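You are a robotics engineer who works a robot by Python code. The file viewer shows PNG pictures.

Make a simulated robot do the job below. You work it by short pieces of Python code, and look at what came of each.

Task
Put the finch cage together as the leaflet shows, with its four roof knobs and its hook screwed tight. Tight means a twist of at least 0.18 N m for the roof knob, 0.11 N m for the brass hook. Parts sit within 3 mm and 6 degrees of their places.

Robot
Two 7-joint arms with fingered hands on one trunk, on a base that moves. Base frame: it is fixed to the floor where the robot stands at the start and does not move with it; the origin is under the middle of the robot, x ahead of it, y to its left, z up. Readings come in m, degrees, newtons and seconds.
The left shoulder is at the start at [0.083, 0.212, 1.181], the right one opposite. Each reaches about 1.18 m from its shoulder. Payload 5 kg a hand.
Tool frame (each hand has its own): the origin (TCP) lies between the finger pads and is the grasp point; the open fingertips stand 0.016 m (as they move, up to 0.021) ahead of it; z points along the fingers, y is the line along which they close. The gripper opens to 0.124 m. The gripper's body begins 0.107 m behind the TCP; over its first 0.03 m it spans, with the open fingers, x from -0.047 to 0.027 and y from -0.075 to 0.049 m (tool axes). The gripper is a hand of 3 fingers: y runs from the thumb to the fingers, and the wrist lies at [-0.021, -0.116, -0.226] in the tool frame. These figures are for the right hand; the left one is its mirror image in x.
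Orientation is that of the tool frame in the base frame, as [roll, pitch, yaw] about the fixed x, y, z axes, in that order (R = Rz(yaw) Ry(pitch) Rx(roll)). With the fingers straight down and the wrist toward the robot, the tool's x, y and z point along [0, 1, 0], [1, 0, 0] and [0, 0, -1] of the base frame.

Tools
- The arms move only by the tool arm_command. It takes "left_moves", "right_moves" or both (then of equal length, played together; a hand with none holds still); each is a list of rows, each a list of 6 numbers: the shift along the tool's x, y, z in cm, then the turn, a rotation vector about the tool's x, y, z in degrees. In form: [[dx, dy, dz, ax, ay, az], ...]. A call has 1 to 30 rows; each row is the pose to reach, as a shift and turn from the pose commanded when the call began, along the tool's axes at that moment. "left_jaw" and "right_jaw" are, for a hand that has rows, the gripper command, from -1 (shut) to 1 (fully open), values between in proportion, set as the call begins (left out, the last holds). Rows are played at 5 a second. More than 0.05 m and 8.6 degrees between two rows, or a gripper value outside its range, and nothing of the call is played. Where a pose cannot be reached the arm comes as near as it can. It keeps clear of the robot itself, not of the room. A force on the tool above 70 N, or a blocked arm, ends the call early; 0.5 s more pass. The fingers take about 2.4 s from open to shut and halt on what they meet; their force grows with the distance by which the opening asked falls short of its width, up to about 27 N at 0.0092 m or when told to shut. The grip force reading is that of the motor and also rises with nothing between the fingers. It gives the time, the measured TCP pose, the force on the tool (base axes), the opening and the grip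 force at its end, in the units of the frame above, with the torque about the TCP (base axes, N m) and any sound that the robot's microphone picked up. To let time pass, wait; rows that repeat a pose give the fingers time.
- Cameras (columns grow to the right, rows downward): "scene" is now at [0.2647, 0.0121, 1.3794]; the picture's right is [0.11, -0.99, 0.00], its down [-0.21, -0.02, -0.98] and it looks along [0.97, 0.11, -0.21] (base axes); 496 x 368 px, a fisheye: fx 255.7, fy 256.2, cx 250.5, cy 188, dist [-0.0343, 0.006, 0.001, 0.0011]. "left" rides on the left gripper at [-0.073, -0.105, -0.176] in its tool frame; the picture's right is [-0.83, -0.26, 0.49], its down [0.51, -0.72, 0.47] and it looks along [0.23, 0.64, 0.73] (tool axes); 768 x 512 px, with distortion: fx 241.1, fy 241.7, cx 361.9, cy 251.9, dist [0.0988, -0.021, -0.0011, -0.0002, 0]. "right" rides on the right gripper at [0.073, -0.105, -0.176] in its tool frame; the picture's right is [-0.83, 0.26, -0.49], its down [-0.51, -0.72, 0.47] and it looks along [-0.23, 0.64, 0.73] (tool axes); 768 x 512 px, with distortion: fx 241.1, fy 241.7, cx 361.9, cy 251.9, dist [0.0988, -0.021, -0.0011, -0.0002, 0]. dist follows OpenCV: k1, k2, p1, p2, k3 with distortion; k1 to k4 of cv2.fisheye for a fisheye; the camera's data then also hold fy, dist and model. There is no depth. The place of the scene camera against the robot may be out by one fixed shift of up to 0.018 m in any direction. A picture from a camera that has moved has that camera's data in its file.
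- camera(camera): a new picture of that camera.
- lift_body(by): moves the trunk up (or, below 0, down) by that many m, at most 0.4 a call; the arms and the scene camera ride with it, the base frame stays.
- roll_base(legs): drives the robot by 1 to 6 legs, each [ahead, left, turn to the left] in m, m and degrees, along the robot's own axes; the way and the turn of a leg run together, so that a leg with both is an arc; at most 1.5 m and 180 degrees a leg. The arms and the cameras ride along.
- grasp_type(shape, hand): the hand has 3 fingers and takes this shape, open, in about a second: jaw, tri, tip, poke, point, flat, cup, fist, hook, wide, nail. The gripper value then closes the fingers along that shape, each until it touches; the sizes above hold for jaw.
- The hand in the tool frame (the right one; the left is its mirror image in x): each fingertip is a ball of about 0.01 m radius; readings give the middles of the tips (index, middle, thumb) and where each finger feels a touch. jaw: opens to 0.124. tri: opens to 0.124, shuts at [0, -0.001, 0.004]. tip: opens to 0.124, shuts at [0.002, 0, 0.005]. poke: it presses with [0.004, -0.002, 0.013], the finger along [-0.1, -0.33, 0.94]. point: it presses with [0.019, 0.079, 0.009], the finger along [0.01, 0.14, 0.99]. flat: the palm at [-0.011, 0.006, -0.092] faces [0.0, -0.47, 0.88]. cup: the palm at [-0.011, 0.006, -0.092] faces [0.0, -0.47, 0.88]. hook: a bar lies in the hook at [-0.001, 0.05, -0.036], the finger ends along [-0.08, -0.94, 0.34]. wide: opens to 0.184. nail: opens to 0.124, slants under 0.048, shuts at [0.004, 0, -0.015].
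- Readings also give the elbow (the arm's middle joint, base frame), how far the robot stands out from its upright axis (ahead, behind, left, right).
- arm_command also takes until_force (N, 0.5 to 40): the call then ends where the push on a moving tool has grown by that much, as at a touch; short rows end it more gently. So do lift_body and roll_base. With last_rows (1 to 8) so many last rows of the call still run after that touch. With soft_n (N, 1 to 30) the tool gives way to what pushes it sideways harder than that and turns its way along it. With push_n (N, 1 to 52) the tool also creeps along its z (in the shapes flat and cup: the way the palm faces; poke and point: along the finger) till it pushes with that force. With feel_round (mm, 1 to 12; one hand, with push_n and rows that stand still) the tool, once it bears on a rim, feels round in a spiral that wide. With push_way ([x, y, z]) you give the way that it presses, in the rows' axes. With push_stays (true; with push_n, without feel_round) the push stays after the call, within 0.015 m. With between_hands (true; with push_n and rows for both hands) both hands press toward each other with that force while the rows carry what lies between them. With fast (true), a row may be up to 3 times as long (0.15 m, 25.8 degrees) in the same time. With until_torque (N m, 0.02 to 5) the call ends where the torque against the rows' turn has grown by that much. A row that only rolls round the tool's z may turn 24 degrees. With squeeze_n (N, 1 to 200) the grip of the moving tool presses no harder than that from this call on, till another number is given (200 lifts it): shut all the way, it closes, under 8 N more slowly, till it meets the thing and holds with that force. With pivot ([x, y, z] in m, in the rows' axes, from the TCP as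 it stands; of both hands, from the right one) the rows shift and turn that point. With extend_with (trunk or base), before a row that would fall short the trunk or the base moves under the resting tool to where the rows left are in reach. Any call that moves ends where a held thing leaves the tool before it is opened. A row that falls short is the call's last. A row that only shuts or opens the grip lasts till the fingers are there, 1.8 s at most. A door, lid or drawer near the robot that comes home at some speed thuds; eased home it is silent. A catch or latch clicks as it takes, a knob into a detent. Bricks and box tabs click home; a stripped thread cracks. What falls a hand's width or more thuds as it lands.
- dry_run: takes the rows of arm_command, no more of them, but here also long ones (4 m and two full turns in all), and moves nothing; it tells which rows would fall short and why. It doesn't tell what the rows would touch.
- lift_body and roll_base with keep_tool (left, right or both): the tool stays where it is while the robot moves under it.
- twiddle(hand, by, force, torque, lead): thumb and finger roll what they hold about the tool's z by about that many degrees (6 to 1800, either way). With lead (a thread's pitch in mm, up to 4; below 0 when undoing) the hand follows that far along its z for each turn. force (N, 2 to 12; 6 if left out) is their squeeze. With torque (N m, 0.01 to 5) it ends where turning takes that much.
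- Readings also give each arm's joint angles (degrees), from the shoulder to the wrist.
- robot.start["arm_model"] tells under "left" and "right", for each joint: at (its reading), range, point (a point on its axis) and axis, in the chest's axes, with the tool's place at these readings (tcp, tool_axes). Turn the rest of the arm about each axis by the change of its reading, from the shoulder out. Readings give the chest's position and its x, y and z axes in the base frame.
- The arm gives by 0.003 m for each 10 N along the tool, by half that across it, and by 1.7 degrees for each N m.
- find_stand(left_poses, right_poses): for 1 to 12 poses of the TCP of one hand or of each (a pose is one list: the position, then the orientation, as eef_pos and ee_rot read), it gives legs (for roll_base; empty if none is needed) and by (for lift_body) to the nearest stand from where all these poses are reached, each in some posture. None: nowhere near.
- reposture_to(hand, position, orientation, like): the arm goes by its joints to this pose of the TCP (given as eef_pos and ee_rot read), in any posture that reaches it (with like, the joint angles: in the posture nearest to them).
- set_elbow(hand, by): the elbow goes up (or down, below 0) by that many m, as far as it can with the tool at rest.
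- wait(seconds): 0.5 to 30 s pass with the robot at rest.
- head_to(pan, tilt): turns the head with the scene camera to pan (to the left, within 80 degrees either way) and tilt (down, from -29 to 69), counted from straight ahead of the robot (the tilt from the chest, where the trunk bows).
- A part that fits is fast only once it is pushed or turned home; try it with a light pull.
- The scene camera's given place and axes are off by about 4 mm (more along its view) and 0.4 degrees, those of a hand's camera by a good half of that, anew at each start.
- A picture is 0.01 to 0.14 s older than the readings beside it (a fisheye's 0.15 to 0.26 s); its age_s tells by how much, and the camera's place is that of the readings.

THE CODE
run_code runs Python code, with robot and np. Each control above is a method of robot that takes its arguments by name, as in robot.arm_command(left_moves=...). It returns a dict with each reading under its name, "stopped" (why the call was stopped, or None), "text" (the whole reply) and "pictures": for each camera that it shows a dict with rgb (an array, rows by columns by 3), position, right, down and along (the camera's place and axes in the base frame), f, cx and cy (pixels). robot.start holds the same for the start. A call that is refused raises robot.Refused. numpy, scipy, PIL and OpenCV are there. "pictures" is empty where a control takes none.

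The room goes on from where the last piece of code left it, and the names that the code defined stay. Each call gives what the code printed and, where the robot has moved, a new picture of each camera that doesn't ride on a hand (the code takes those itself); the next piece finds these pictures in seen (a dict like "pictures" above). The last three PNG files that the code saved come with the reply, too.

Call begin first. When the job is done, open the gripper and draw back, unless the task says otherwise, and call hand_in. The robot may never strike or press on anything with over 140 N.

Request:
begin()

```text
The code runs in /workdir/runs/start0.
time: 0.0
left_eef_pos: [0.6809, 0.1722, 1.1317]
left_ee_rot: [180.0, 0.1, 90.0]
left_wrist_force: [-0.1, 0.3, -0.6]
left_ft_torque: [0.01, 0.03, 0.0]
left_gripper_width: 0.1235
left_grip_force: 0.2
left_shape: jaw
left_fingertips: [[-0.0091, 0.0714, 0.0041], [0.0155, 0.0707, 0.0051], [0.0001, -0.0722, 0.0013]]
left_joint angles: [98.9, 39.8, -36.5, 121.3, 55.0, -114.4, 52.6]
left_elbow: [0.4471, 0.5015, 1.0595]
right_eef_pos: [0.697, -0.4405, 1.1473]
right_ee_rot: [180.0, -0.1, 90.0]
right_wrist_force: [0.3, -0.5, 0.0]
right_ft_torque: [0.02, -0.03, 0.01]
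right_gripper_width: 0.1237
right_grip_force: 0.0
right_shape: jaw
right_fingertips: [[0.0092, 0.0708, 0.0048], [-0.0163, 0.0716, 0.0045], [-0.0006, -0.0716, 0.0023]]
right_joint angles: [3.6, 108.3, 40.7, 109.7, 89.0, -63.8, 34.9]
right_elbow: [0.186, -0.6579, 1.3201]
trunk travel left (down, up): [-0.375, 0.188]
robot x, y, heading: [-0.0013, 0.002, 0.2]
stands out: [0.792, 0.278, 0.594, 0.748]
chest position: [0.0654, 0.0002, 1.1921]
chest axes: [[0.8552, 0.0, -0.5184], [0.0, 1.0, 0.0], [0.5184, 0.0, 0.8552]]
head pan, tilt: [6.2, 12.3]
at 0 s; pictures: scene
```

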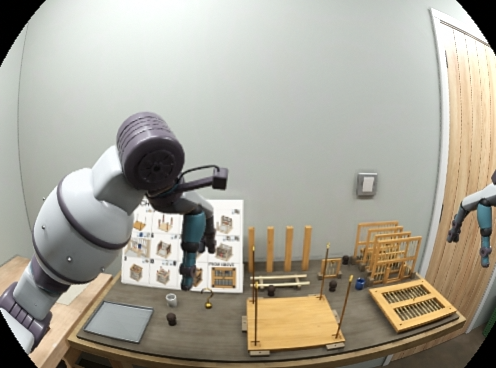

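```python
import numpy as np, cv2, json
from PIL import Image
print({k:v for k,v in robot.start.items() if k not in ('pictures','text')})
def save(p,name,scale=1):
    im=Image.fromarray(p['rgb'])
    if scale!=1: im=im.resize((int(im.width*scale),int(im.height*scale)),Image.LANCZOS)
    im.save(name)
r=robot.camera(camera='left'); print(r['text']); L=r['pictures']['left']; save(L,'l.png',1.5)
r=robot.camera(camera='right'); R=r['pictures']['right']; save(R,'r.png',1.5)
print({k:v for k,v in L.items() if k!='rgb'})
r=robot.camera(camera='scene'); S=r['pictures']['scene']; save(S,'s.png',2.5)
print({k:v for k,v in S.items() if k!='rgb'})
```

```text
{'stopped': None, 'time': 0.0, 'left_eef_pos': [0.6809, 0.1722, 1.1317], 'left_ee_rot': [180.0, 0.1, 90.0], 'left_wrist_force': [-0.1, 0.3, -0.6], 'left_ft_torque': [0.01, 0.03, 0.0], 'left_gripper_width': 0.1235, 'left_grip_force': 0.2, 'left_shape': 'jaw', 'left_fingertips': [[-0.0091, 0.0714, 0.0041], [0.0155, 0.0707, 0.0051], [0.0001, -0.0722, 0.0013]], 'left_joint angles': [98.9, 39.8, -36.5, 121.3, 55.0, -114.4, 52.6], 'left_elbow': [0.4471, 0.5015, 1.0595], 'right_eef_pos': [0.697, -0.4405, 1.1473], 'right_ee_rot': [180.0, -0.1, 90.0], 'right_wrist_force': [0.3, -0.5, 0.0], 'right_ft_torque': [0.02, -0.03, 0.01], 'right_gripper_width': 0.1237, 'right_grip_force': 0.0, 'right_shape': 'jaw', 'right_fingertips': [[0.0092, 0.0708, 0.0048], [-0.0163, 0.0716, 0.0045], [-0.0006, -0.0716, 0.0023]], 'right_joint angles': [3.6, 108.3, 40.7, 109.7, 89.0, -63.8, 34.9], 'right_elbow': [0.186, -0.6579, 1.3201], 'trunk travel left (down, up)': [-0.375, 0.188], 'robot x, y, heading': [-0.0013, 0.002, 0.2], 'stands out': [0.792, 0.278, 0.594, 0.748], 'chest position': [0.0654, 0.0002, 1.1921], 'chest axes': [[0.8552, 0.0, -0.5184], [0.0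, 1.0, 0.0], [0.5184, 0.0, 0.8552]], 'head pan, tilt': [6.2, 12.3], 'arm_model': {'left': {'at': [98.86, 39.76, -36.53, 121.32, 54.98, -114.44, 52.63], 'range': [[-66.0, 170.0], [-23.0, 147.0], [-147.0, 147.0], [2.0, 144.0], [-164.0, 164.0], [-115.0, 115.0], [-172.0, 172.0]], 'point': [[0.02, 0.1279, 0.0], [0.02, 0.2117, 0.0], [0.129, 0.3035, 0.017], [0.3924, 0.5013, 0.0872], [0.3951, 0.4101, 0.201], [0.3413, 0.1929, 0.4012], [0.3924, 0.1929, 0.3808]], 'axis': [[0.0, -1.0, 0.0], [-0.1539, 0.0, 0.9881], [-0.7595, -0.6396, -0.1183], [0.5994, -0.6177, -0.5091], [0.1791, 0.7234, -0.6668], [-0.2949, -0.6071, -0.7379], [-0.9286, 0.0001, 0.3711]], 'slides': [False, False, False, False, False, False, False], 'tcp': [0.5572, 0.1715, 0.2684], 'tool_axes': [[0.0, 1.0, -0.0002], [0.8552, 0.0001, 0.5183], [0.5183, -0.0001, -0.8552]]}, 'right': {'at': [3.57, 108.35, 40.66, 109.7, 89.04, -63.79, 34.89], 'range': [[-66.0, 170.0], [-23.0, 147.0], [-147.0, 147.0], [2.0, 144.0], [-164.0, 164.0], [-115.0, 115.0], [-172.0, 172.0]], 'point': [[0.02, -0.128, 0.0], [0.02, -0.2117, 0.0], [0.0172, -0.348, 0.0451], [0.0364, -0.6584, 0.1742], [0.141, -0.6155, 0.2663], [0.3461, -0.4615, 0.4223], [0.3972, -0.4615, 0.4019]], 'axis': [[0.0, -1.0, 0.0], [-0.9981, 0.0, -0.0622], [-0.0196, -0.9492, 0.3142], [-0.6951, 0.2388, 0.6781], [0.6832, 0.5131, 0.5196], [0.2122, -0.8203, 0.5311], [0.9286, 0.0, -0.371]], 'slides': [False, False, False, False, False, False, False], 'tcp': [0.5621, -0.4401, 0.2895], 'tool_axes': [[0.0, 1.0, 0.0001], [0.8552, -0.0001, 0.5184], [0.5184, 0.0001, -0.8552]]}}}
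taken
{'position': array([0.576 , 0.0986, 1.3064]), 'right': array([-0.2625, -0.8302, -0.4917]), 'down': array([-0.7222,  0.507 , -0.4704]), 'along': array([ 0.6399,  0.2316, -0.7327]), 'f': 241.1, 'cx': 361.9, 'cy': 251.9, 'fy': 241.7, 'dist': array([ 0.0988, -0.021 , -0.0011, -0.0002,  0.    ]), 'model': 'radial', 'age_s': 0.043}
{'position': array([0.2647, 0.0121, 1.3794]), 'right': array([ 0.1082, -0.9941,  0.    ]), 'down': array([-0.2116, -0.023 , -0.9771]), 'along': array([ 0.9714,  0.1057, -0.2128]), 'f': 255.7, 'cx': 250.5, 'cy': 188.0, 'fy': 256.2, 'dist': array([-0.0343,  0.006 ,  0.001 ,  0.0011]), 'model': 'fisheye', 'age_s': 0.183}
at 0 s; pictures: l.png, r.png, s.png
```

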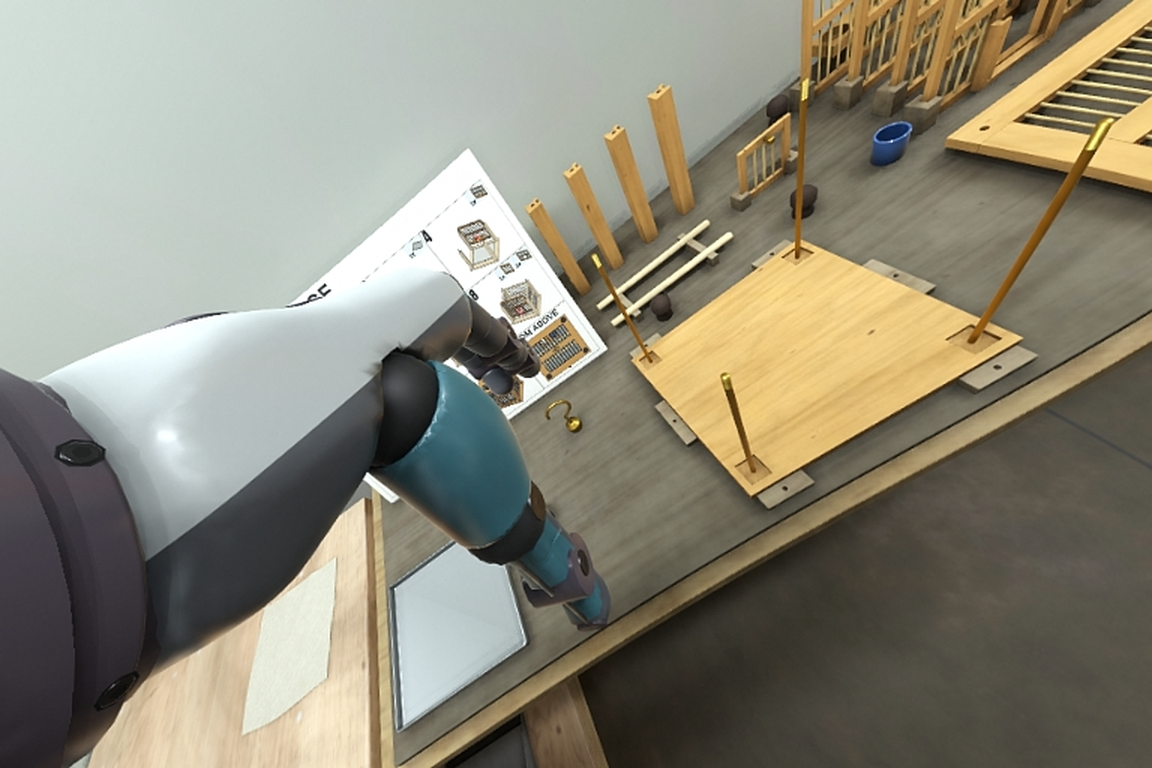

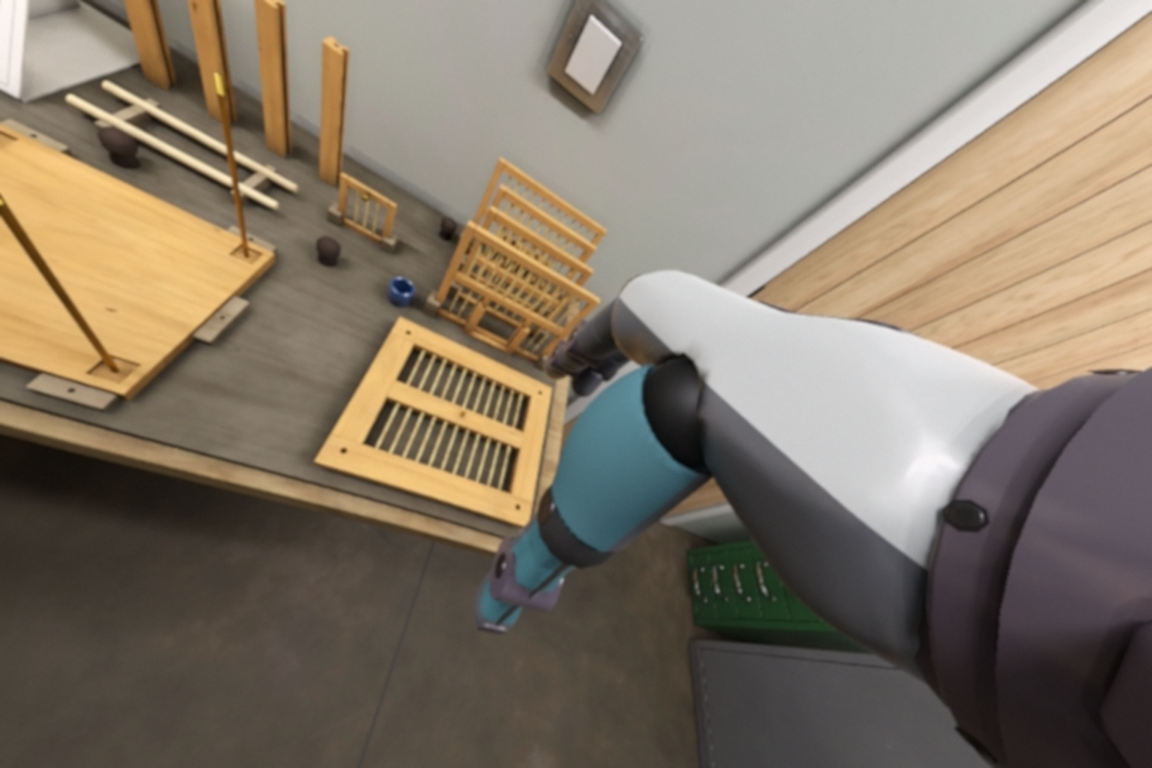

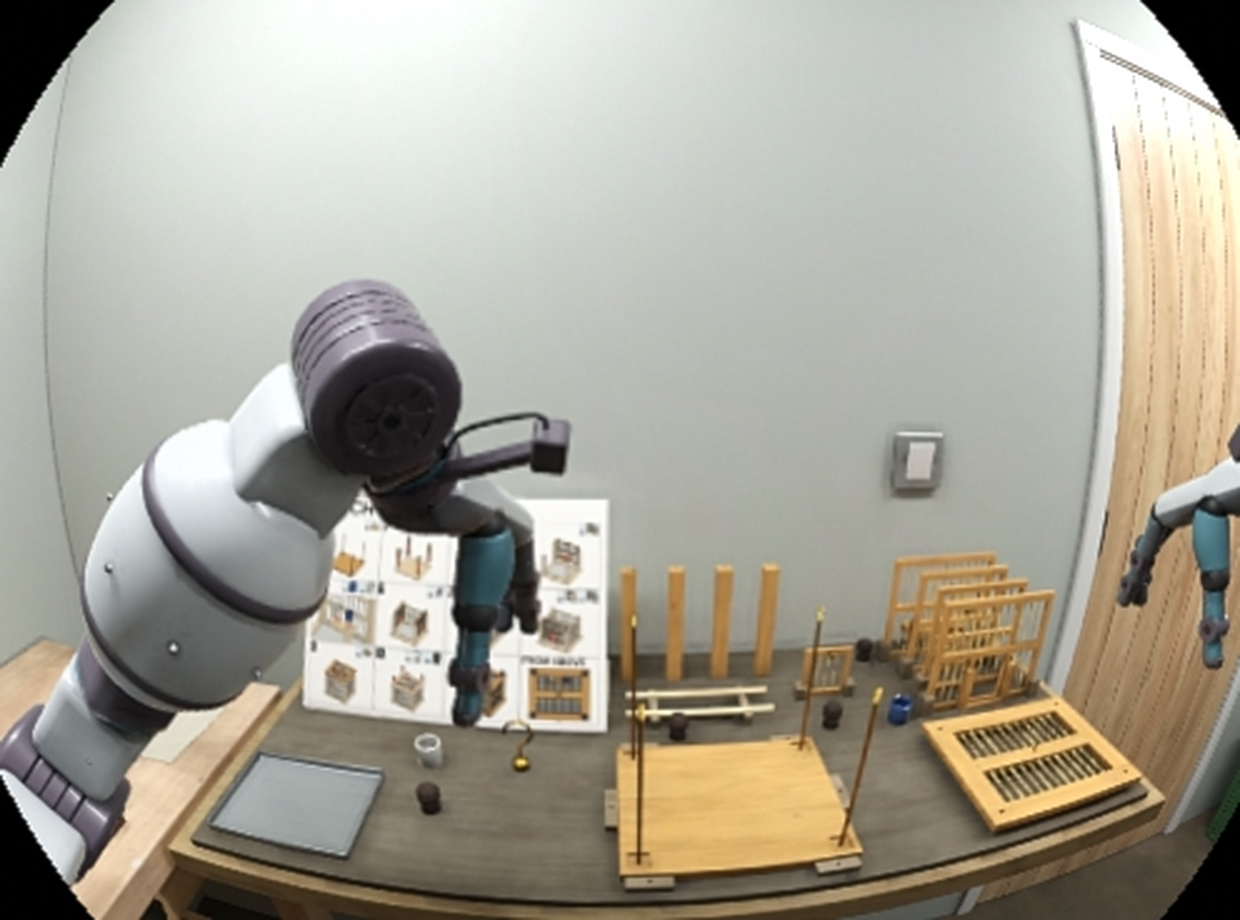

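```python
lib = r'''
import numpy as np, cv2, time, pickle
from PIL import Image, ImageDraw
from scipy.spatial.transform import Rotation as Rot, Slerp
def K_(p): return np.array([[p['f'],0,p['cx']],[0,p.get('fy',p['f']),p['cy']],[0,0,1.]])
def Rc(p):
    M=np.array([p['right'],p['down'],p['along']],float).T
    u,s,vt=np.linalg.svd(M); return u@vt
def proj(p,P):
    P=np.atleast_2d(np.array(P,float)); c=(P-np.array(p['position']))@Rc(p)
    if p['model']=='fisheye':
        r=np.hypot(c[:,0],c[:,1]); th=np.arctan2(r,c[:,2]); k=p['dist']
        td=th*(1+k[0]*th**2+k[1]*th**4+k[2]*th**6+k[3]*th**8)
        x=td*c[:,0]/np.maximum(r,1e-9); y=td*c[:,1]/np.maximum(r,1e-9)
    else:
        z=np.maximum(c[:,2],1e-4)
        a=c[:,0]/z; b=c[:,1]/z; r2=a*a+b*b; k=p['dist']
        bad=r2>4.6
        d=1+k[0]*r2+k[1]*r2**2+k[4]*r2**3
        x=a*d+2*k[2]*a*b+k[3]*(r2+2*a*a); y=b*d+k[2]*(r2+2*b*b)+2*k[3]*a*b
        x=np.where(bad,50,x); y=np.where(bad,50,y)
    return np.stack([p['f']*x+p['cx'],p['fy']*y+p['cy']],1)
def ray(p,uv):
    x=(uv[0]-p['cx'])/p['f']; y=(uv[1]-p['cy'])/p['fy']; k=p['dist']
    if p['model']=='fisheye':
        td=np.hypot(x,y); th=td
        for i in range(30): th=td/(1+k[0]*th**2+k[1]*th**4+k[2]*th**6+k[3]*th**8)
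        v=np.array([np.sin(th)*x/max(td,1e-9),np.sin(th)*y/max(td,1e-9),np.cos(th)])
    else:
        a,b=x,y
        for i in range(60):
            r2=a*a+b*b; d=1+k[0]*r2+k[1]*r2**2+k[4]*r2**3
            a,b=(x-2*k[2]*a*b-k[3]*(r2+2*a*a))/d,(y-k[2]*(r2+2*b*b)-2*k[3]*a*b)/d
        v=np.array([a,b,1.]); v/=np.linalg.norm(v)
    return Rc(p)@v
def onz(p,uv,z):
    d=ray(p,uv); o=np.array(p['position']); return o+d*(z-o[2])/d[2]
def onpl(p,uv,P0,n):
    d=ray(p,uv); o=np.array(p['position']); n=np.array(n,float); return o+d*((np.array(P0)-o)@n)/(d@n)
def tri(obs,verbose=False):
    A=np.zeros((3,3)); b=np.zeros(3)
    for p,uv in obs:
        d=ray(p,uv); M=np.eye(3)-np.outer(d,d); A+=M; b+=M@np.array(p['position'])
    X=np.linalg.solve(A,b)
    res=[np.round(proj(p,X)[0]-np.array(uv),1).tolist() for p,uv in obs]
    if verbose: print(np.round(X,4),res)
    return X
def save(p,name,scale=1):
    im=Image.fromarray(p['rgb'] if isinstance(p,dict) else p)
    if scale!=1: im=im.resize((int(im.width*scale),int(im.height*scale)),Image.LANCZOS)
    im.save(name)
def crop(p,name,box,scale=4,pts=None,grid=10):
    x0,y0,x1,y1=[int(v) for v in box]
    im=Image.fromarray(p['rgb']).crop((x0,y0,x1,y1)); im=im.resize((int(im.width*scale),int(im.height*scale)),Image.BICUBIC)
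    d=ImageDraw.Draw(im)
    if grid:
        for x in range((x0//grid+1)*grid,x1,grid):
            X=(x-x0+.5)*scale; d.line([(X,0),(X,6)],fill=(255,0,0))
            if x%(2*grid)==0: d.text((X-8,8),str(x),fill=(255,0,0))
        for y in range((y0//grid+1)*grid,y1,grid):
            Y=(y-y0+.5)*scale; d.line([(0,Y),(6,Y)],fill=(255,0,0))
            if y%(2*grid)==0: d.text((8,Y-5),str(y),fill=(255,0,0))
    if pts is not None:
        for u,v in proj(p,pts):
            X=(u-x0+.5)*scale;Y=(v-y0+.5)*scale
            d.line([(X-4,Y),(X+4,Y)],fill=(0,255,0)); d.line([(X,Y-4),(X,Y+4)],fill=(0,255,0))
    if name: im.save(name)
    return im
def virt(p,target,fov=40,size=(900,900),up=(0,0,1)):
    # virtual pinhole view
    o=np.array(p['position']); a=np.array(target,float)-o; a/=np.linalg.norm(a)
    r=np.cross(a,up); r/=np.linalg.norm(r); d=np.cross(a,r)
    f=size[0]/2/np.tan(np.radians(fov/2))
    U,V=np.meshgrid(np.arange(size[0]),np.arange(size[1]))
    cx=(size[0]-1)/2; cy=(size[1]-1)/2
    D=a[None]+((U.ravel()-cx)/f)[:,None]*r+((V.ravel()-cy)/f)[:,None]*d
    uv=proj(p,o+D).astype(np.float32)
    rgb=cv2.remap(p['rgb'],uv[:,0].reshape(U.shape),uv[:,1].reshape(U.shape),cv2.INTER_CUBIC)
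    return dict(rgb=rgb,position=o,right=r,down=d,along=a,f=f,fy=f,cx=cx,cy=cy,dist=np.zeros(5),model='radial')
def mark(v,name,pts=None,lines=None,col=(0,255,0)):
    im=Image.fromarray(v['rgb']); d=ImageDraw.Draw(im)
    if pts is not None:
        for X,Y in proj(v,pts):
            d.line([(X-4,Y),(X+4,Y)],fill=col); d.line([(X,Y-4),(X,Y+4)],fill=col)
    if lines is not None:
        for a,b in lines:
            q=proj(v,np.linspace(a,b,12)); d.line([tuple(t) for t in q],fill=col)
    if name: im.save(name)
    return im
def ortho(p,O,eu,ev,ur,vr,res=0.0005,grid=0.01,name=None,lab=2):
    # plane picture: columns along eu, rows along ev
    O=np.array(O,float);eu=np.array(eu,float);ev=np.array(ev,float)
    us=np.arange(ur[0],ur[1],res*np.sign(ur[1]-ur[0])); vs=np.arange(vr[0],vr[1],res*np.sign(vr[1]-vr[0]))
    U,V=np.meshgrid(us,vs); P=O+U.ravel()[:,None]*eu+V.ravel()[:,None]*ev
    uv=proj(p,P).astype(np.float32)
    rgb=cv2.remap(p['rgb'],uv[:,0].reshape(U.shape),uv[:,1].reshape(U.shape),cv2.INTER_CUBIC)
    im=Image.fromarray(rgb); d=ImageDraw.Draw(im)
    if grid:
        iu=range(int(np.ceil(min(ur)/grid)),int(np.floor(max(ur)/grid))+1); iv=range(int(np.ceil(min(vr)/grid)),int(np.floor(max(vr)/grid))+1)
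        for i in iu:
            X=abs(i*grid-ur[0])/res
            if i%lab==0: d.text((X-10,2),'%d'%round(i*grid*1000),fill=(255,0,0))
            for j in iv:
                Y=abs(j*grid-vr[0])/res
                c=(0,255,255) if (i%lab==0 and j%lab==0) else (255,0,255)
                d.rectangle([X-.5,Y-.5,X+.5,Y+.5],fill=c)
        for j in iv:
            Y=abs(j*grid-vr[0])/res
            if j%lab==0: d.text((2,Y-5),'%d'%round(j*grid*1000),fill=(255,0,0))
    if name: im.save(name)
    return im
def top(p,z,xr,yr,res=0.0005,name=None,grid=0.01,lab=2):
    # x up, y left
    return ortho(p,[0,0,z],[0,1,0],[1,0,0],(max(yr),min(yr)),(max(xr),min(xr)),res,grid,name,lab)
def side(ims,name,vert=False):
    if vert:
        W=max(i.width for i in ims);H=sum(i.height for i in ims)
    else:
        W=sum(i.width for i in ims);H=max(i.height for i in ims)
    o=Image.new('RGB',(W,H)); x=0
    for i in ims:
        o.paste(i,(0,x) if vert else (x,0)); x+=i.height if vert else i.width
    if name: o.save(name)
    return o
def eul(e): return Rot.from_euler('xyz',e,degrees=True).as_matrix()
def toeul(R): return Rot.from_matrix(R).as_euler('xyz',degrees=True)
def rv(v): return Rot.from_rotvec(np.radians(np.array(v,float))).as_matrix()
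def Rz(a): return rv([0,0,a])
def Ry(a): return rv([0,a,0])
def Rx(a): return rv([a,0,0])
DOWN=np.array([[0,1,0],[1,0,0],[0,0,-1.]]).T
'''
open('lib.py','w').write(lib); exec(lib)
np.set_printoptions(precision=4,suppress=True,linewidth=150)
s=1.5
def q(u,v,s): return ((u+.5)/s-.5,(v+.5)/s-.5)
# base rods' feet
for n,a,b,c in [('rodFR foot',(972,340),(115,371),(842,842)),('rodBR foot',(797,256),(246,255),(802,746)),('rodFR top',(1108,121),(2,200),(878,690)),('rodBR top',(806,82),(218,75),(821,609)),('post4 top',(661,92),(335,44),(770,568)),('blue',(892,132),(401,286),(901,701))]:
    print(n); tri([(L,q(*a,1.5)),(R,q(*b,1.5)),(S,q(*c,2.5))],True)
for n,a,c in [('FL foot',(752,469),(639,860)),('BL foot',(650,360),(632,757)),('leaf TR',(468,149),(608,500)),('leaf BR',(606,349),(607,730)),('hook',(574,424),(521,765))]:
    print(n); tri([(L,q(*a,1.5)),(S,q(*c,2.5))],True)
```

```text
rodFR foot
[ 0.7144 -0.1444  0.909 ] [[7.3, -4.5], [1.8, -0.8], [-2.9, 1.7]]
rodBR foot
[ 0.8804 -0.1217  0.9111] [[4.5, -4.1], [1.2, -0.9], [-2.6, 1.6]]
rodFR top
[ 0.7161 -0.1482  1.0908] [[10.9, -6.3], [3.7, -5.7], [-1.5, 2.8]]
rodBR top
[ 0.8809 -0.1218  1.095 ] [[5.5, -6.6], [2.2, -0.2], [-2.4, 1.5]]
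post4 top
[ 1.0764 -0.0894  1.0668] [[1.8, -4.1], [0.8, -0.3], [-1.6, 1.3]]
blue
[ 0.9471 -0.2632  0.9293] [[4.8, -4.2], [1.2, -0.7], [-2.0, 1.5]]
FL foot
[0.6902 0.0535 0.91  ] [[3.6, -3.3], [-2.7, 0.6]]
BL foot
[0.855  0.0761 0.9122] [[2.0, -2.4], [-1.9, 0.6]]
leaf TR
[1.1557 0.1407 1.134 ] [[-0.6, -4.2], [-1.0, 1.6]]
leaf BR
[0.911  0.1151 0.9091] [[2.6, -2.9], [-2.5, 0.5]]
hook
[0.8271 0.2005 0.9094] [[2.1, -1.5], [-1.8, -0.2]]
at 0 s; pictures: none, as the robot has not moved
```

```python
lib2 = r'''
ST={}
CMD={}
LOG=[]
def upd(r):
    for k,v in r.items():
        if k not in ('pictures','text'): ST[k]=v
    return r
def meas(h): return np.array(ST[h+'_eef_pos'],float), eul(ST[h+'_ee_rot'])
def sync(h=None):
    for k in ([h] if h else ['left','right']): CMD[k]=meas(k)
def rep(h,r=None,pre=''):
    s=f"{pre}{h} t={ST['time']:.1f} p={np.array(ST[h+'_eef_pos'])} e={ST[h+'_ee_rot']} F={ST[h+'_wrist_force']} T={ST[h+'_ft_torque']} w={ST[h+'_gripper_width']} g={ST[h+'_grip_force']}"
    if r is not None:
        if r.get('stopped'): s+=' STOP:'+str(r['stopped'])
        for k in r:
            if k not in KNOWN and not k.startswith('right_' if h=='left' else 'left_'): s+=f' |{k}: {r[k]}'
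    print(s)
def relrow(h,p,R,base=None):
    p0,R0=base or CMD[h]
    return list((R0.T@(np.array(p)-p0))*100)+list(np.degrees(Rot.from_matrix(R0.T@R).as_rotvec()))
def path(p0,R0,p1,R1,step=0.03,astep=7,ease=True):
    d=np.linalg.norm(p1-p0); w=Rot.from_matrix(R0.T@R1).as_rotvec(); a=np.degrees(np.linalg.norm(w))
    n=max(1,int(np.ceil(max(d/step,a/astep)-1e-6)))
    ts=[(i+1)/n for i in range(n)]
    if ease and n>=3:
        ts=[0.4/n]+ts[:-1]+[1-0.35/n,1]
    return [(p0+(p1-p0)*t,R0@Rot.from_rotvec(w*t).as_matrix()) for t in ts]
def play(h,poses,jaw=None,quiet=False,**kw):
    r=None
    for i in range(0,len(poses),30):
        ch=poses[i:i+30]
        a={h+'_moves':[[float(x) for x in relrow(h,p,R)] for p,R in ch]}
        if jaw is not None: a[h+'_jaw']=float(jaw)
        r=upd(robot.arm_command(**a,**kw)); LOG.append(r['text'])
        p,R=meas(h)
        if r['stopped'] or any(k in kw for k in ('push_n','soft_n','pivot')):
            CMD[h]=(p,R)
            if r['stopped']: break
        else:
            CMD[h]=(np.array(ch[-1][0]),np.array(ch[-1][1]))
            e=np.linalg.norm(p-CMD[h][0]); ea=np.degrees(Rot.from_matrix(R.T@CMD[h][1]).magnitude())
            if e>0.004 or ea>2: print('!! off by',round(e,4),round(ea,1))
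    if not quiet or r['stopped']: rep(h,r)
    return r
def go(h,p=None,R=None,d=None,step=0.03,astep=7,jaw=None,hold=0,quiet=False,ease=True,**kw):
    p0,R0=CMD[h]
    p1=np.array(p,float) if p is not None else p0.copy()
    if d is not None: p1=p1+np.array(d,float)
    R1=R if R is not None else R0
    ps=path(p0,R0,p1,R1,step,astep,ease); ps+= [ps[-1]]*hold
    return play(h,ps,jaw,quiet,**kw)
def dry(h,poses,pr=True):
    r=robot.dry_run(**{h+'_moves':[[float(x) for x in relrow(h,p,R)] for p,R in poses]})
    if pr: print(r['text'])
    return r
def jawv(w): return float(np.clip(w/0.124*2-1,-1,1))
def grip(h,w=None,n=1,**kw):
    return play(h,[CMD[h]]*n,jaw=(-1 if w is None else jawv(w)),**kw)
PICS={}
def cam(h,key=None):
    r=robot.camera(camera=h); p=r['pictures'][h]
    if h!='scene': p['tool']=meas(h)
    if key: PICS[key]=p
    return p
CAMP={'left':np.array([-0.073,-0.105,-0.176]),'right':np.array([0.073,-0.105,-0.176])}
'''
open('lib2.py','w').write(lib2); exec(lib2)
KNOWN=set(robot.start.keys())|{'pictures','text','stopped'}
upd(robot.start); sync()
PICS['L0']=L;PICS['R0']=R;PICS['S0']=S
print(tri([(L,q(468,149,1.5)),(S,q(608,500,2.5))]))
for n,uv in [('BR',(607,730)),('BL',(303,708)),('trayFL',(208,822)),('trayFR',(346,857)),('trayBR',(384,770)),('trayBL',(258,753)),('tableFL',(172,850)),('edge',(620,908)),('FR',(1163,797)),('wall',(790,655))]:
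    print(n,onz(S,q(*uv,2.5),0.9))
dry('left',[(np.array([0.80,0.33,1.10]),DOWN)])
dry('left',[(np.array([0.86,0.33,1.10]),Ry(-25)@DOWN)])
```

```text
[1.1557 0.1407 1.134 ]
BR [0.9273 0.1096 0.9   ]
BL [0.8765 0.5289 0.9   ]
trayFL [0.6187 0.51   0.9   ]
trayFR [0.6375 0.3329 0.9   ]
trayBR [0.7874 0.3554 0.9   ]
trayBL [0.7591 0.5296 0.9   ]
tableFL [0.5591 0.5211 0.9   ]
edge [0.6364 0.0588 0.9   ]
FR [ 0.7098 -0.5818  0.9   ]
wall [ 1.1442 -0.1472  0.9   ]
every row is in reach
left fingertips at the last pose, as now bent (base frame): [[0.871, 0.32, 1.096], [0.871, 0.345, 1.095], [0.728, 0.329, 1.098]]
every row is in reach
left fingertips at the last pose, as now bent (base frame): [[0.926, 0.32, 1.127], [0.927, 0.345, 1.126], [0.796, 0.329, 1.068]]
at 0 s; pictures: scene
```

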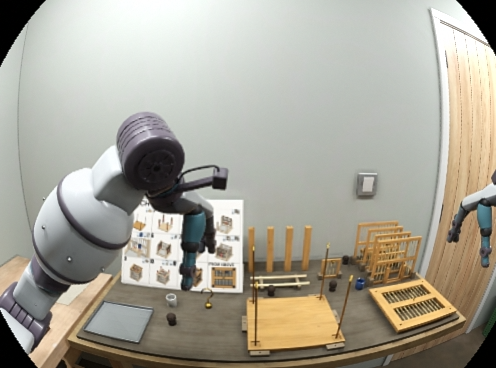

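```python
R1=Rz(35)@DOWN
go('left',[0.74,0.25,1.18],jaw=-1)
go('left',[0.85,0.43,1.12],R1)
go('left',[0.86,0.43,1.04],R1)
p=cam('left','leaf1'); save(p,'l.png',1.5)
v=virt(p,[1.01,0.335,1.017],80,(1400,1100)); save(v,'v.png')
```

```text
left t=1.8 p=[0.7403 0.2507 1.1812] e=[180.0, 0.2, 90.0] F=[0.5, 0.5, 0.2] T=[-0.02, -0.02, 0.02] w=0.0796 g=0.0 |left joints allow a turn about the tool's z of: [190.0, -140.0]
left t=4.4 p=[0.85   0.429  1.1211] e=[-179.8, 0.1, 124.9] F=[0.1, -0.1, -0.3] T=[0.0, -0.01, -0.02] w=0.0 g=1.2 |left joints allow a turn about the tool's z of: [140.0, -110.0]
left t=5.9 p=[0.859  0.4288 1.0416] e=[-179.9, 0.1, 124.9] F=[-0.7, 0.7, 0.2] T=[0.0, 0.0, 0.01] w=0.0 g=27.4 |left joints allow a turn about the tool's z of: [150.0, -120.0]
at 6 s; pictures: scene, l.png, v.png
```

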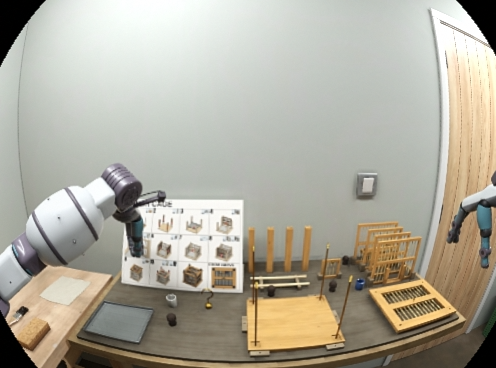

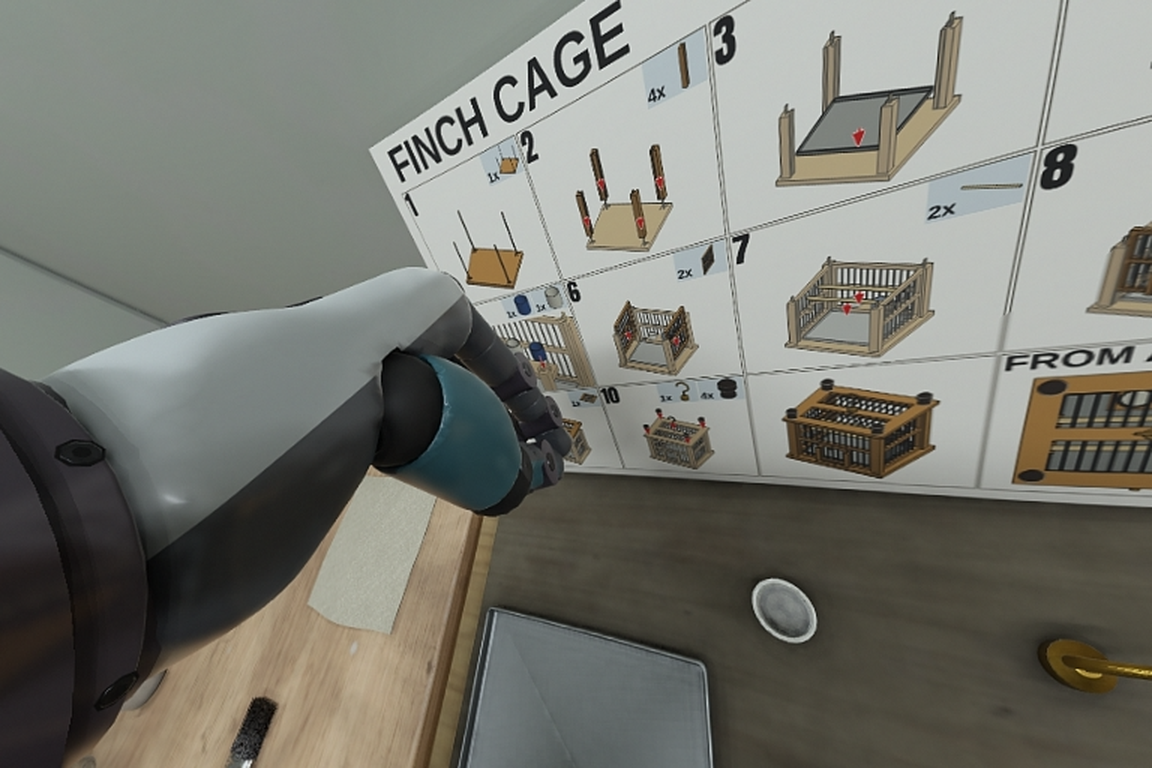

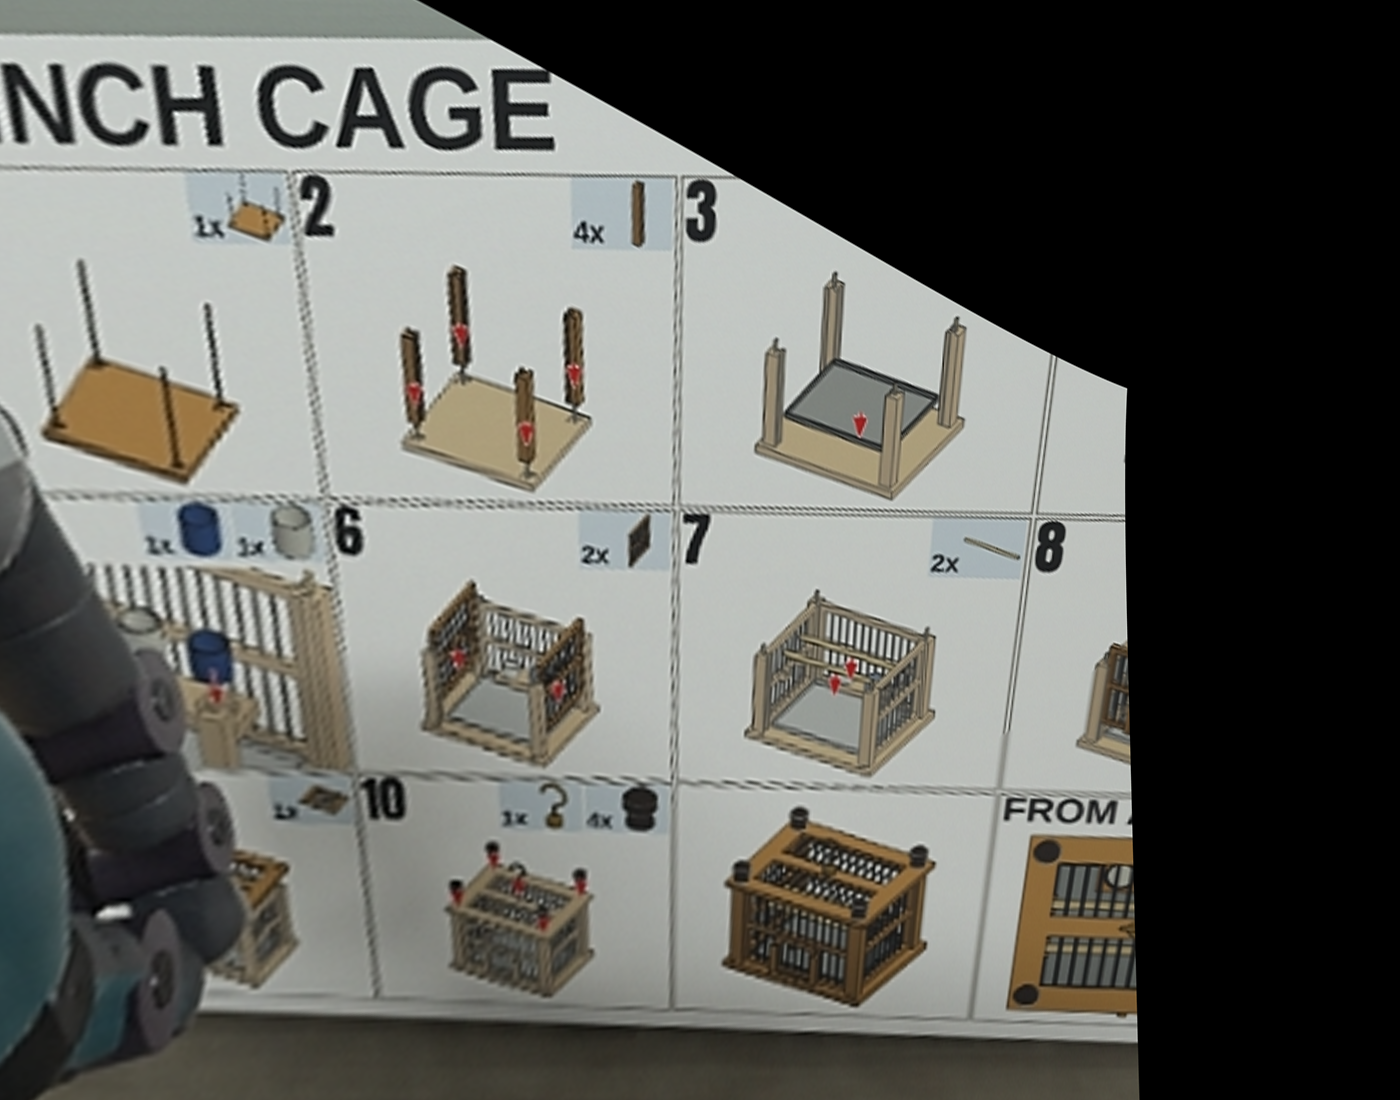

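```python
p=PICS['leaf1']; S1=seen['scene']
go('left',[0.80,0.33,1.12],R1,jaw=-0.8)
p2=cam('left','leaf2'); save(p2,'l.png',1.5)
```

```text
left t=7.8 p=[0.7992 0.3299 1.1201] e=[179.9, -0.2, 125.0] F=[0.0, -0.6, 0.1] T=[-0.02, 0.0, -0.03] w=0.0104 g=0.1 |left joints allow a turn about the tool's z of: [200.0, -120.0]
at 8 s; pictures: scene, l.png
```

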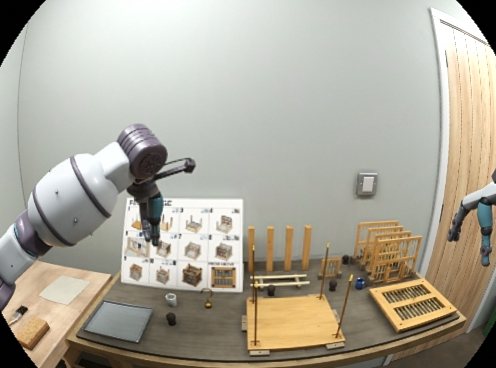

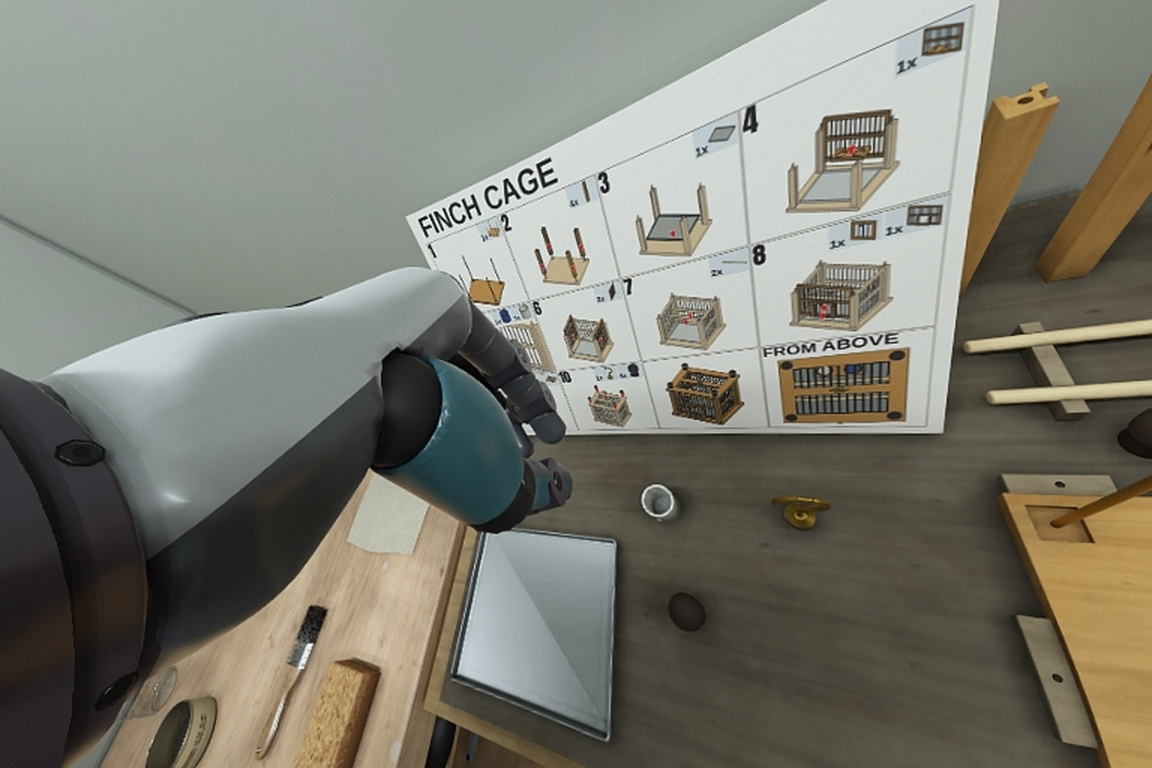

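```python
a=PICS['leaf1'];b=PICS['leaf2'];c=PICS['L0']
Q=lambda u,v:q(u,v,1.5)
TL=tri([(a,Q(369,149)),(b,Q(405,217))],True)
x34=tri([(a,Q(727,235)),(b,Q(623,279))],True)
x78=tri([(a,Q(1039,149)),(b,Q(750,245))],True)
xb=tri([(a,Q(746,376)),(b,Q(644,362))],True)
BR=tri([(c,Q(606,349)),(b,Q(944,433))],True)
kn=tri([(a,Q(1052,386)),(b,Q(786,364))],True)
hk=tri([(a,Q(1078,662)),(b,Q(800,515)),(c,Q(574,424))],True)
cup=tri([(a,Q(784,610)),(b,Q(658,500))],True)
tr=tri([(a,Q(490,607)),(b,Q(484,529))],True)
foot=tri([(b,Q(1056,523)),(c,Q(650,360))],True)
Pn=np.array([TL,x34,x78,xb,BR,kn]); C=Pn.mean(0); n=np.linalg.svd(Pn-C)[2][2]; n*=-np.sign(n[0]); print(C,n,(Pn-C)@n)
eu=np.cross([0,0,1],n); eu/=np.linalg.norm(eu); ev=np.cross(n,eu); print(eu,ev)
LC,LN,LU,LV=C,n,eu,ev
ortho(b,C,eu,ev,(-0.25,0.22),(0.2,-0.15),0.00035,0,'v.png')
```

```text
[1.0264 0.5542 1.1571] [[0.0, -0.0], [-0.0, 0.0]]
[0.9962 0.3401 1.0475] [[0.2, 0.8], [-0.1, -0.5]]
[1.0002 0.2377 1.0535] [[-0.0, -0.6], [0.0, 0.3]]
[0.9476 0.334  0.9722] [[0.1, -0.4], [-0.0, 0.3]]
[0.917  0.1219 0.9001] [[0.3, -0.8], [-1.8, 0.8]]
[0.9466 0.2157 0.9626] [[0.2, -0.7], [-0.1, 0.4]]
[0.8363 0.2083 0.8963] [[-2.4, 0.1], [0.0, 0.7], [0.1, -0.8]]
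[0.8209 0.3166 0.9233] [[0.4, -0.5], [-0.3, 0.3]]
[0.7514 0.5429 0.8879] [[-0.0, 0.0], [0.0, -0.0]]
[0.8596 0.0808 0.9025] [[-0.8, 0.2], [0.1, -0.3]]
[0.9723 0.3006 1.0155] [-0.8604 -0.0787  0.5036] [ 0.0048 -0.0075  0.0001 -0.0031  0.0036  0.0021]
[ 0.0911 -0.9958  0.    ] [0.5015 0.0459 0.8639]
at 8 s; pictures: v.png
```

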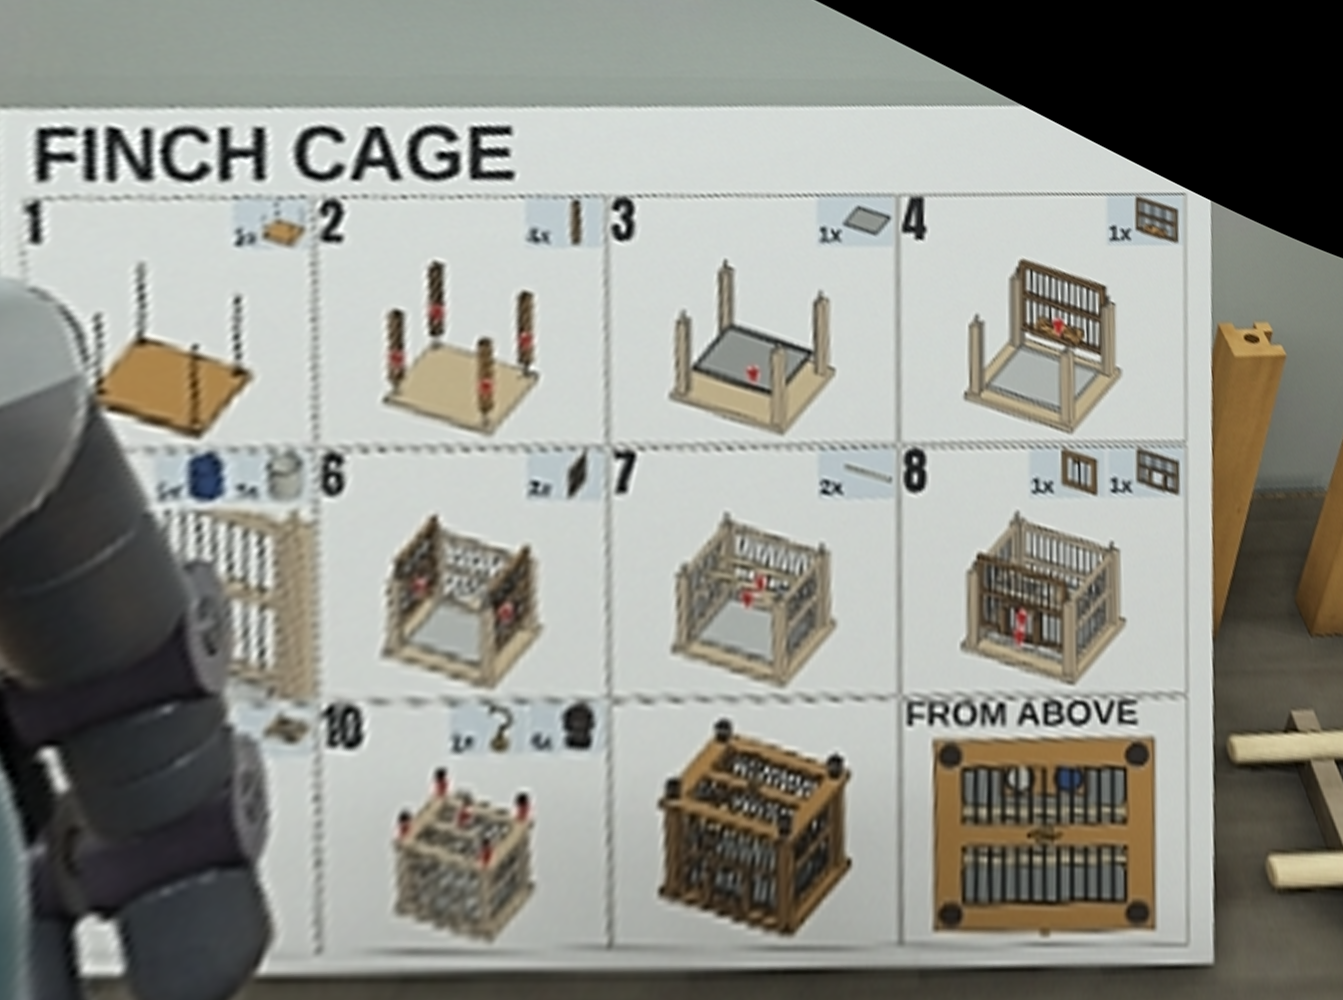

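```python
def leafpt(u,v): return LC+LU*u+LV*v
R2=Rz(40)@DOWN
ims=[]
for key,y,z in [('lf5',0.53,1.0),('lf7',0.38,1.0),('lf8',0.30,1.02)]:
    x=0.86+ (0.43-y)*0.09
    print('clear',LN@(np.array([x,y,z])-LC))
    r=dry('left',[(np.array([x,y,z]),R2)],False); print(r['text'][:100])
go('left',[0.85,0.53,1.10],R2)
go('left',[0.855,0.53,1.0],R2)
p=cam('left','lf5'); ortho(p,LC,LU,LV,(-0.25,-0.03),(0.14,-0.14),0.00025,0,'v1.png')
go('left',[0.87,0.38,1.0],R2)
p=cam('left','lf7'); ortho(p,LC,LU,LV,(-0.14,0.10),(0.14,-0.14),0.00025,0,'v2.png')
go('left',[0.885,0.29,1.02],R2)
p=cam('left','lf8'); ortho(p,LC,LU,LV,(-0.04,0.18),(0.14,-0.14),0.00025,0,'v3.png')
```

```text
clear 0.07855308826822266
every row is in reach
left fingertips at the last pose, as now bent (base frame): [[0.868, 0.532, 0.
clear 0.07873870343819205
every row is in reach
left fingertips at the last pose, as now bent (base frame): [[0.882, 0.382, 0.
clear 0.08890934292336625
every row is in reach
left fingertips at the last pose, as now bent (base frame): [[0.889, 0.302, 1.
left t=10.1 p=[0.8501 0.5291 1.1003] e=[179.8, 0.1, 130.1] F=[0.4, 0.5, 0.2] T=[0.0, -0.02, -0.01] w=0.0104 g=0.2 |left joints allow a turn about the tool's z of: [130.0, -100.0]
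left t=11.8 p=[0.8569 0.5287 1.002 ] e=[179.7, 0.1, 130.1] F=[-0.5, -0.3, 0.2] T=[-0.01, 0.03, 0.01] w=0.0104 g=0.0 |left joints allow a turn about the tool's z of: [140.0, -120.0]
left t=13.8 p=[0.8704 0.3786 1.0002] e=[179.7, 0.0, 130.1] F=[-0.1, -0.2, -0.2] T=[-0.02, 0.01, -0.01] w=0.0104 g=0.0 |left joints allow a turn about the tool's z of: [160.0, -120.0]
left t=15.5 p=[0.8859 0.2895 1.0197] e=[179.7, 0.0, 130.1] F=[0.0, 0.2, 1.0] T=[0.01, -0.02, -0.01] w=0.0104 g=0.0 |left joints allow a turn about the tool's z of: [160.0, -110.0]
at 16 s; pictures: scene, v1.png, v2.png, v3.png
```

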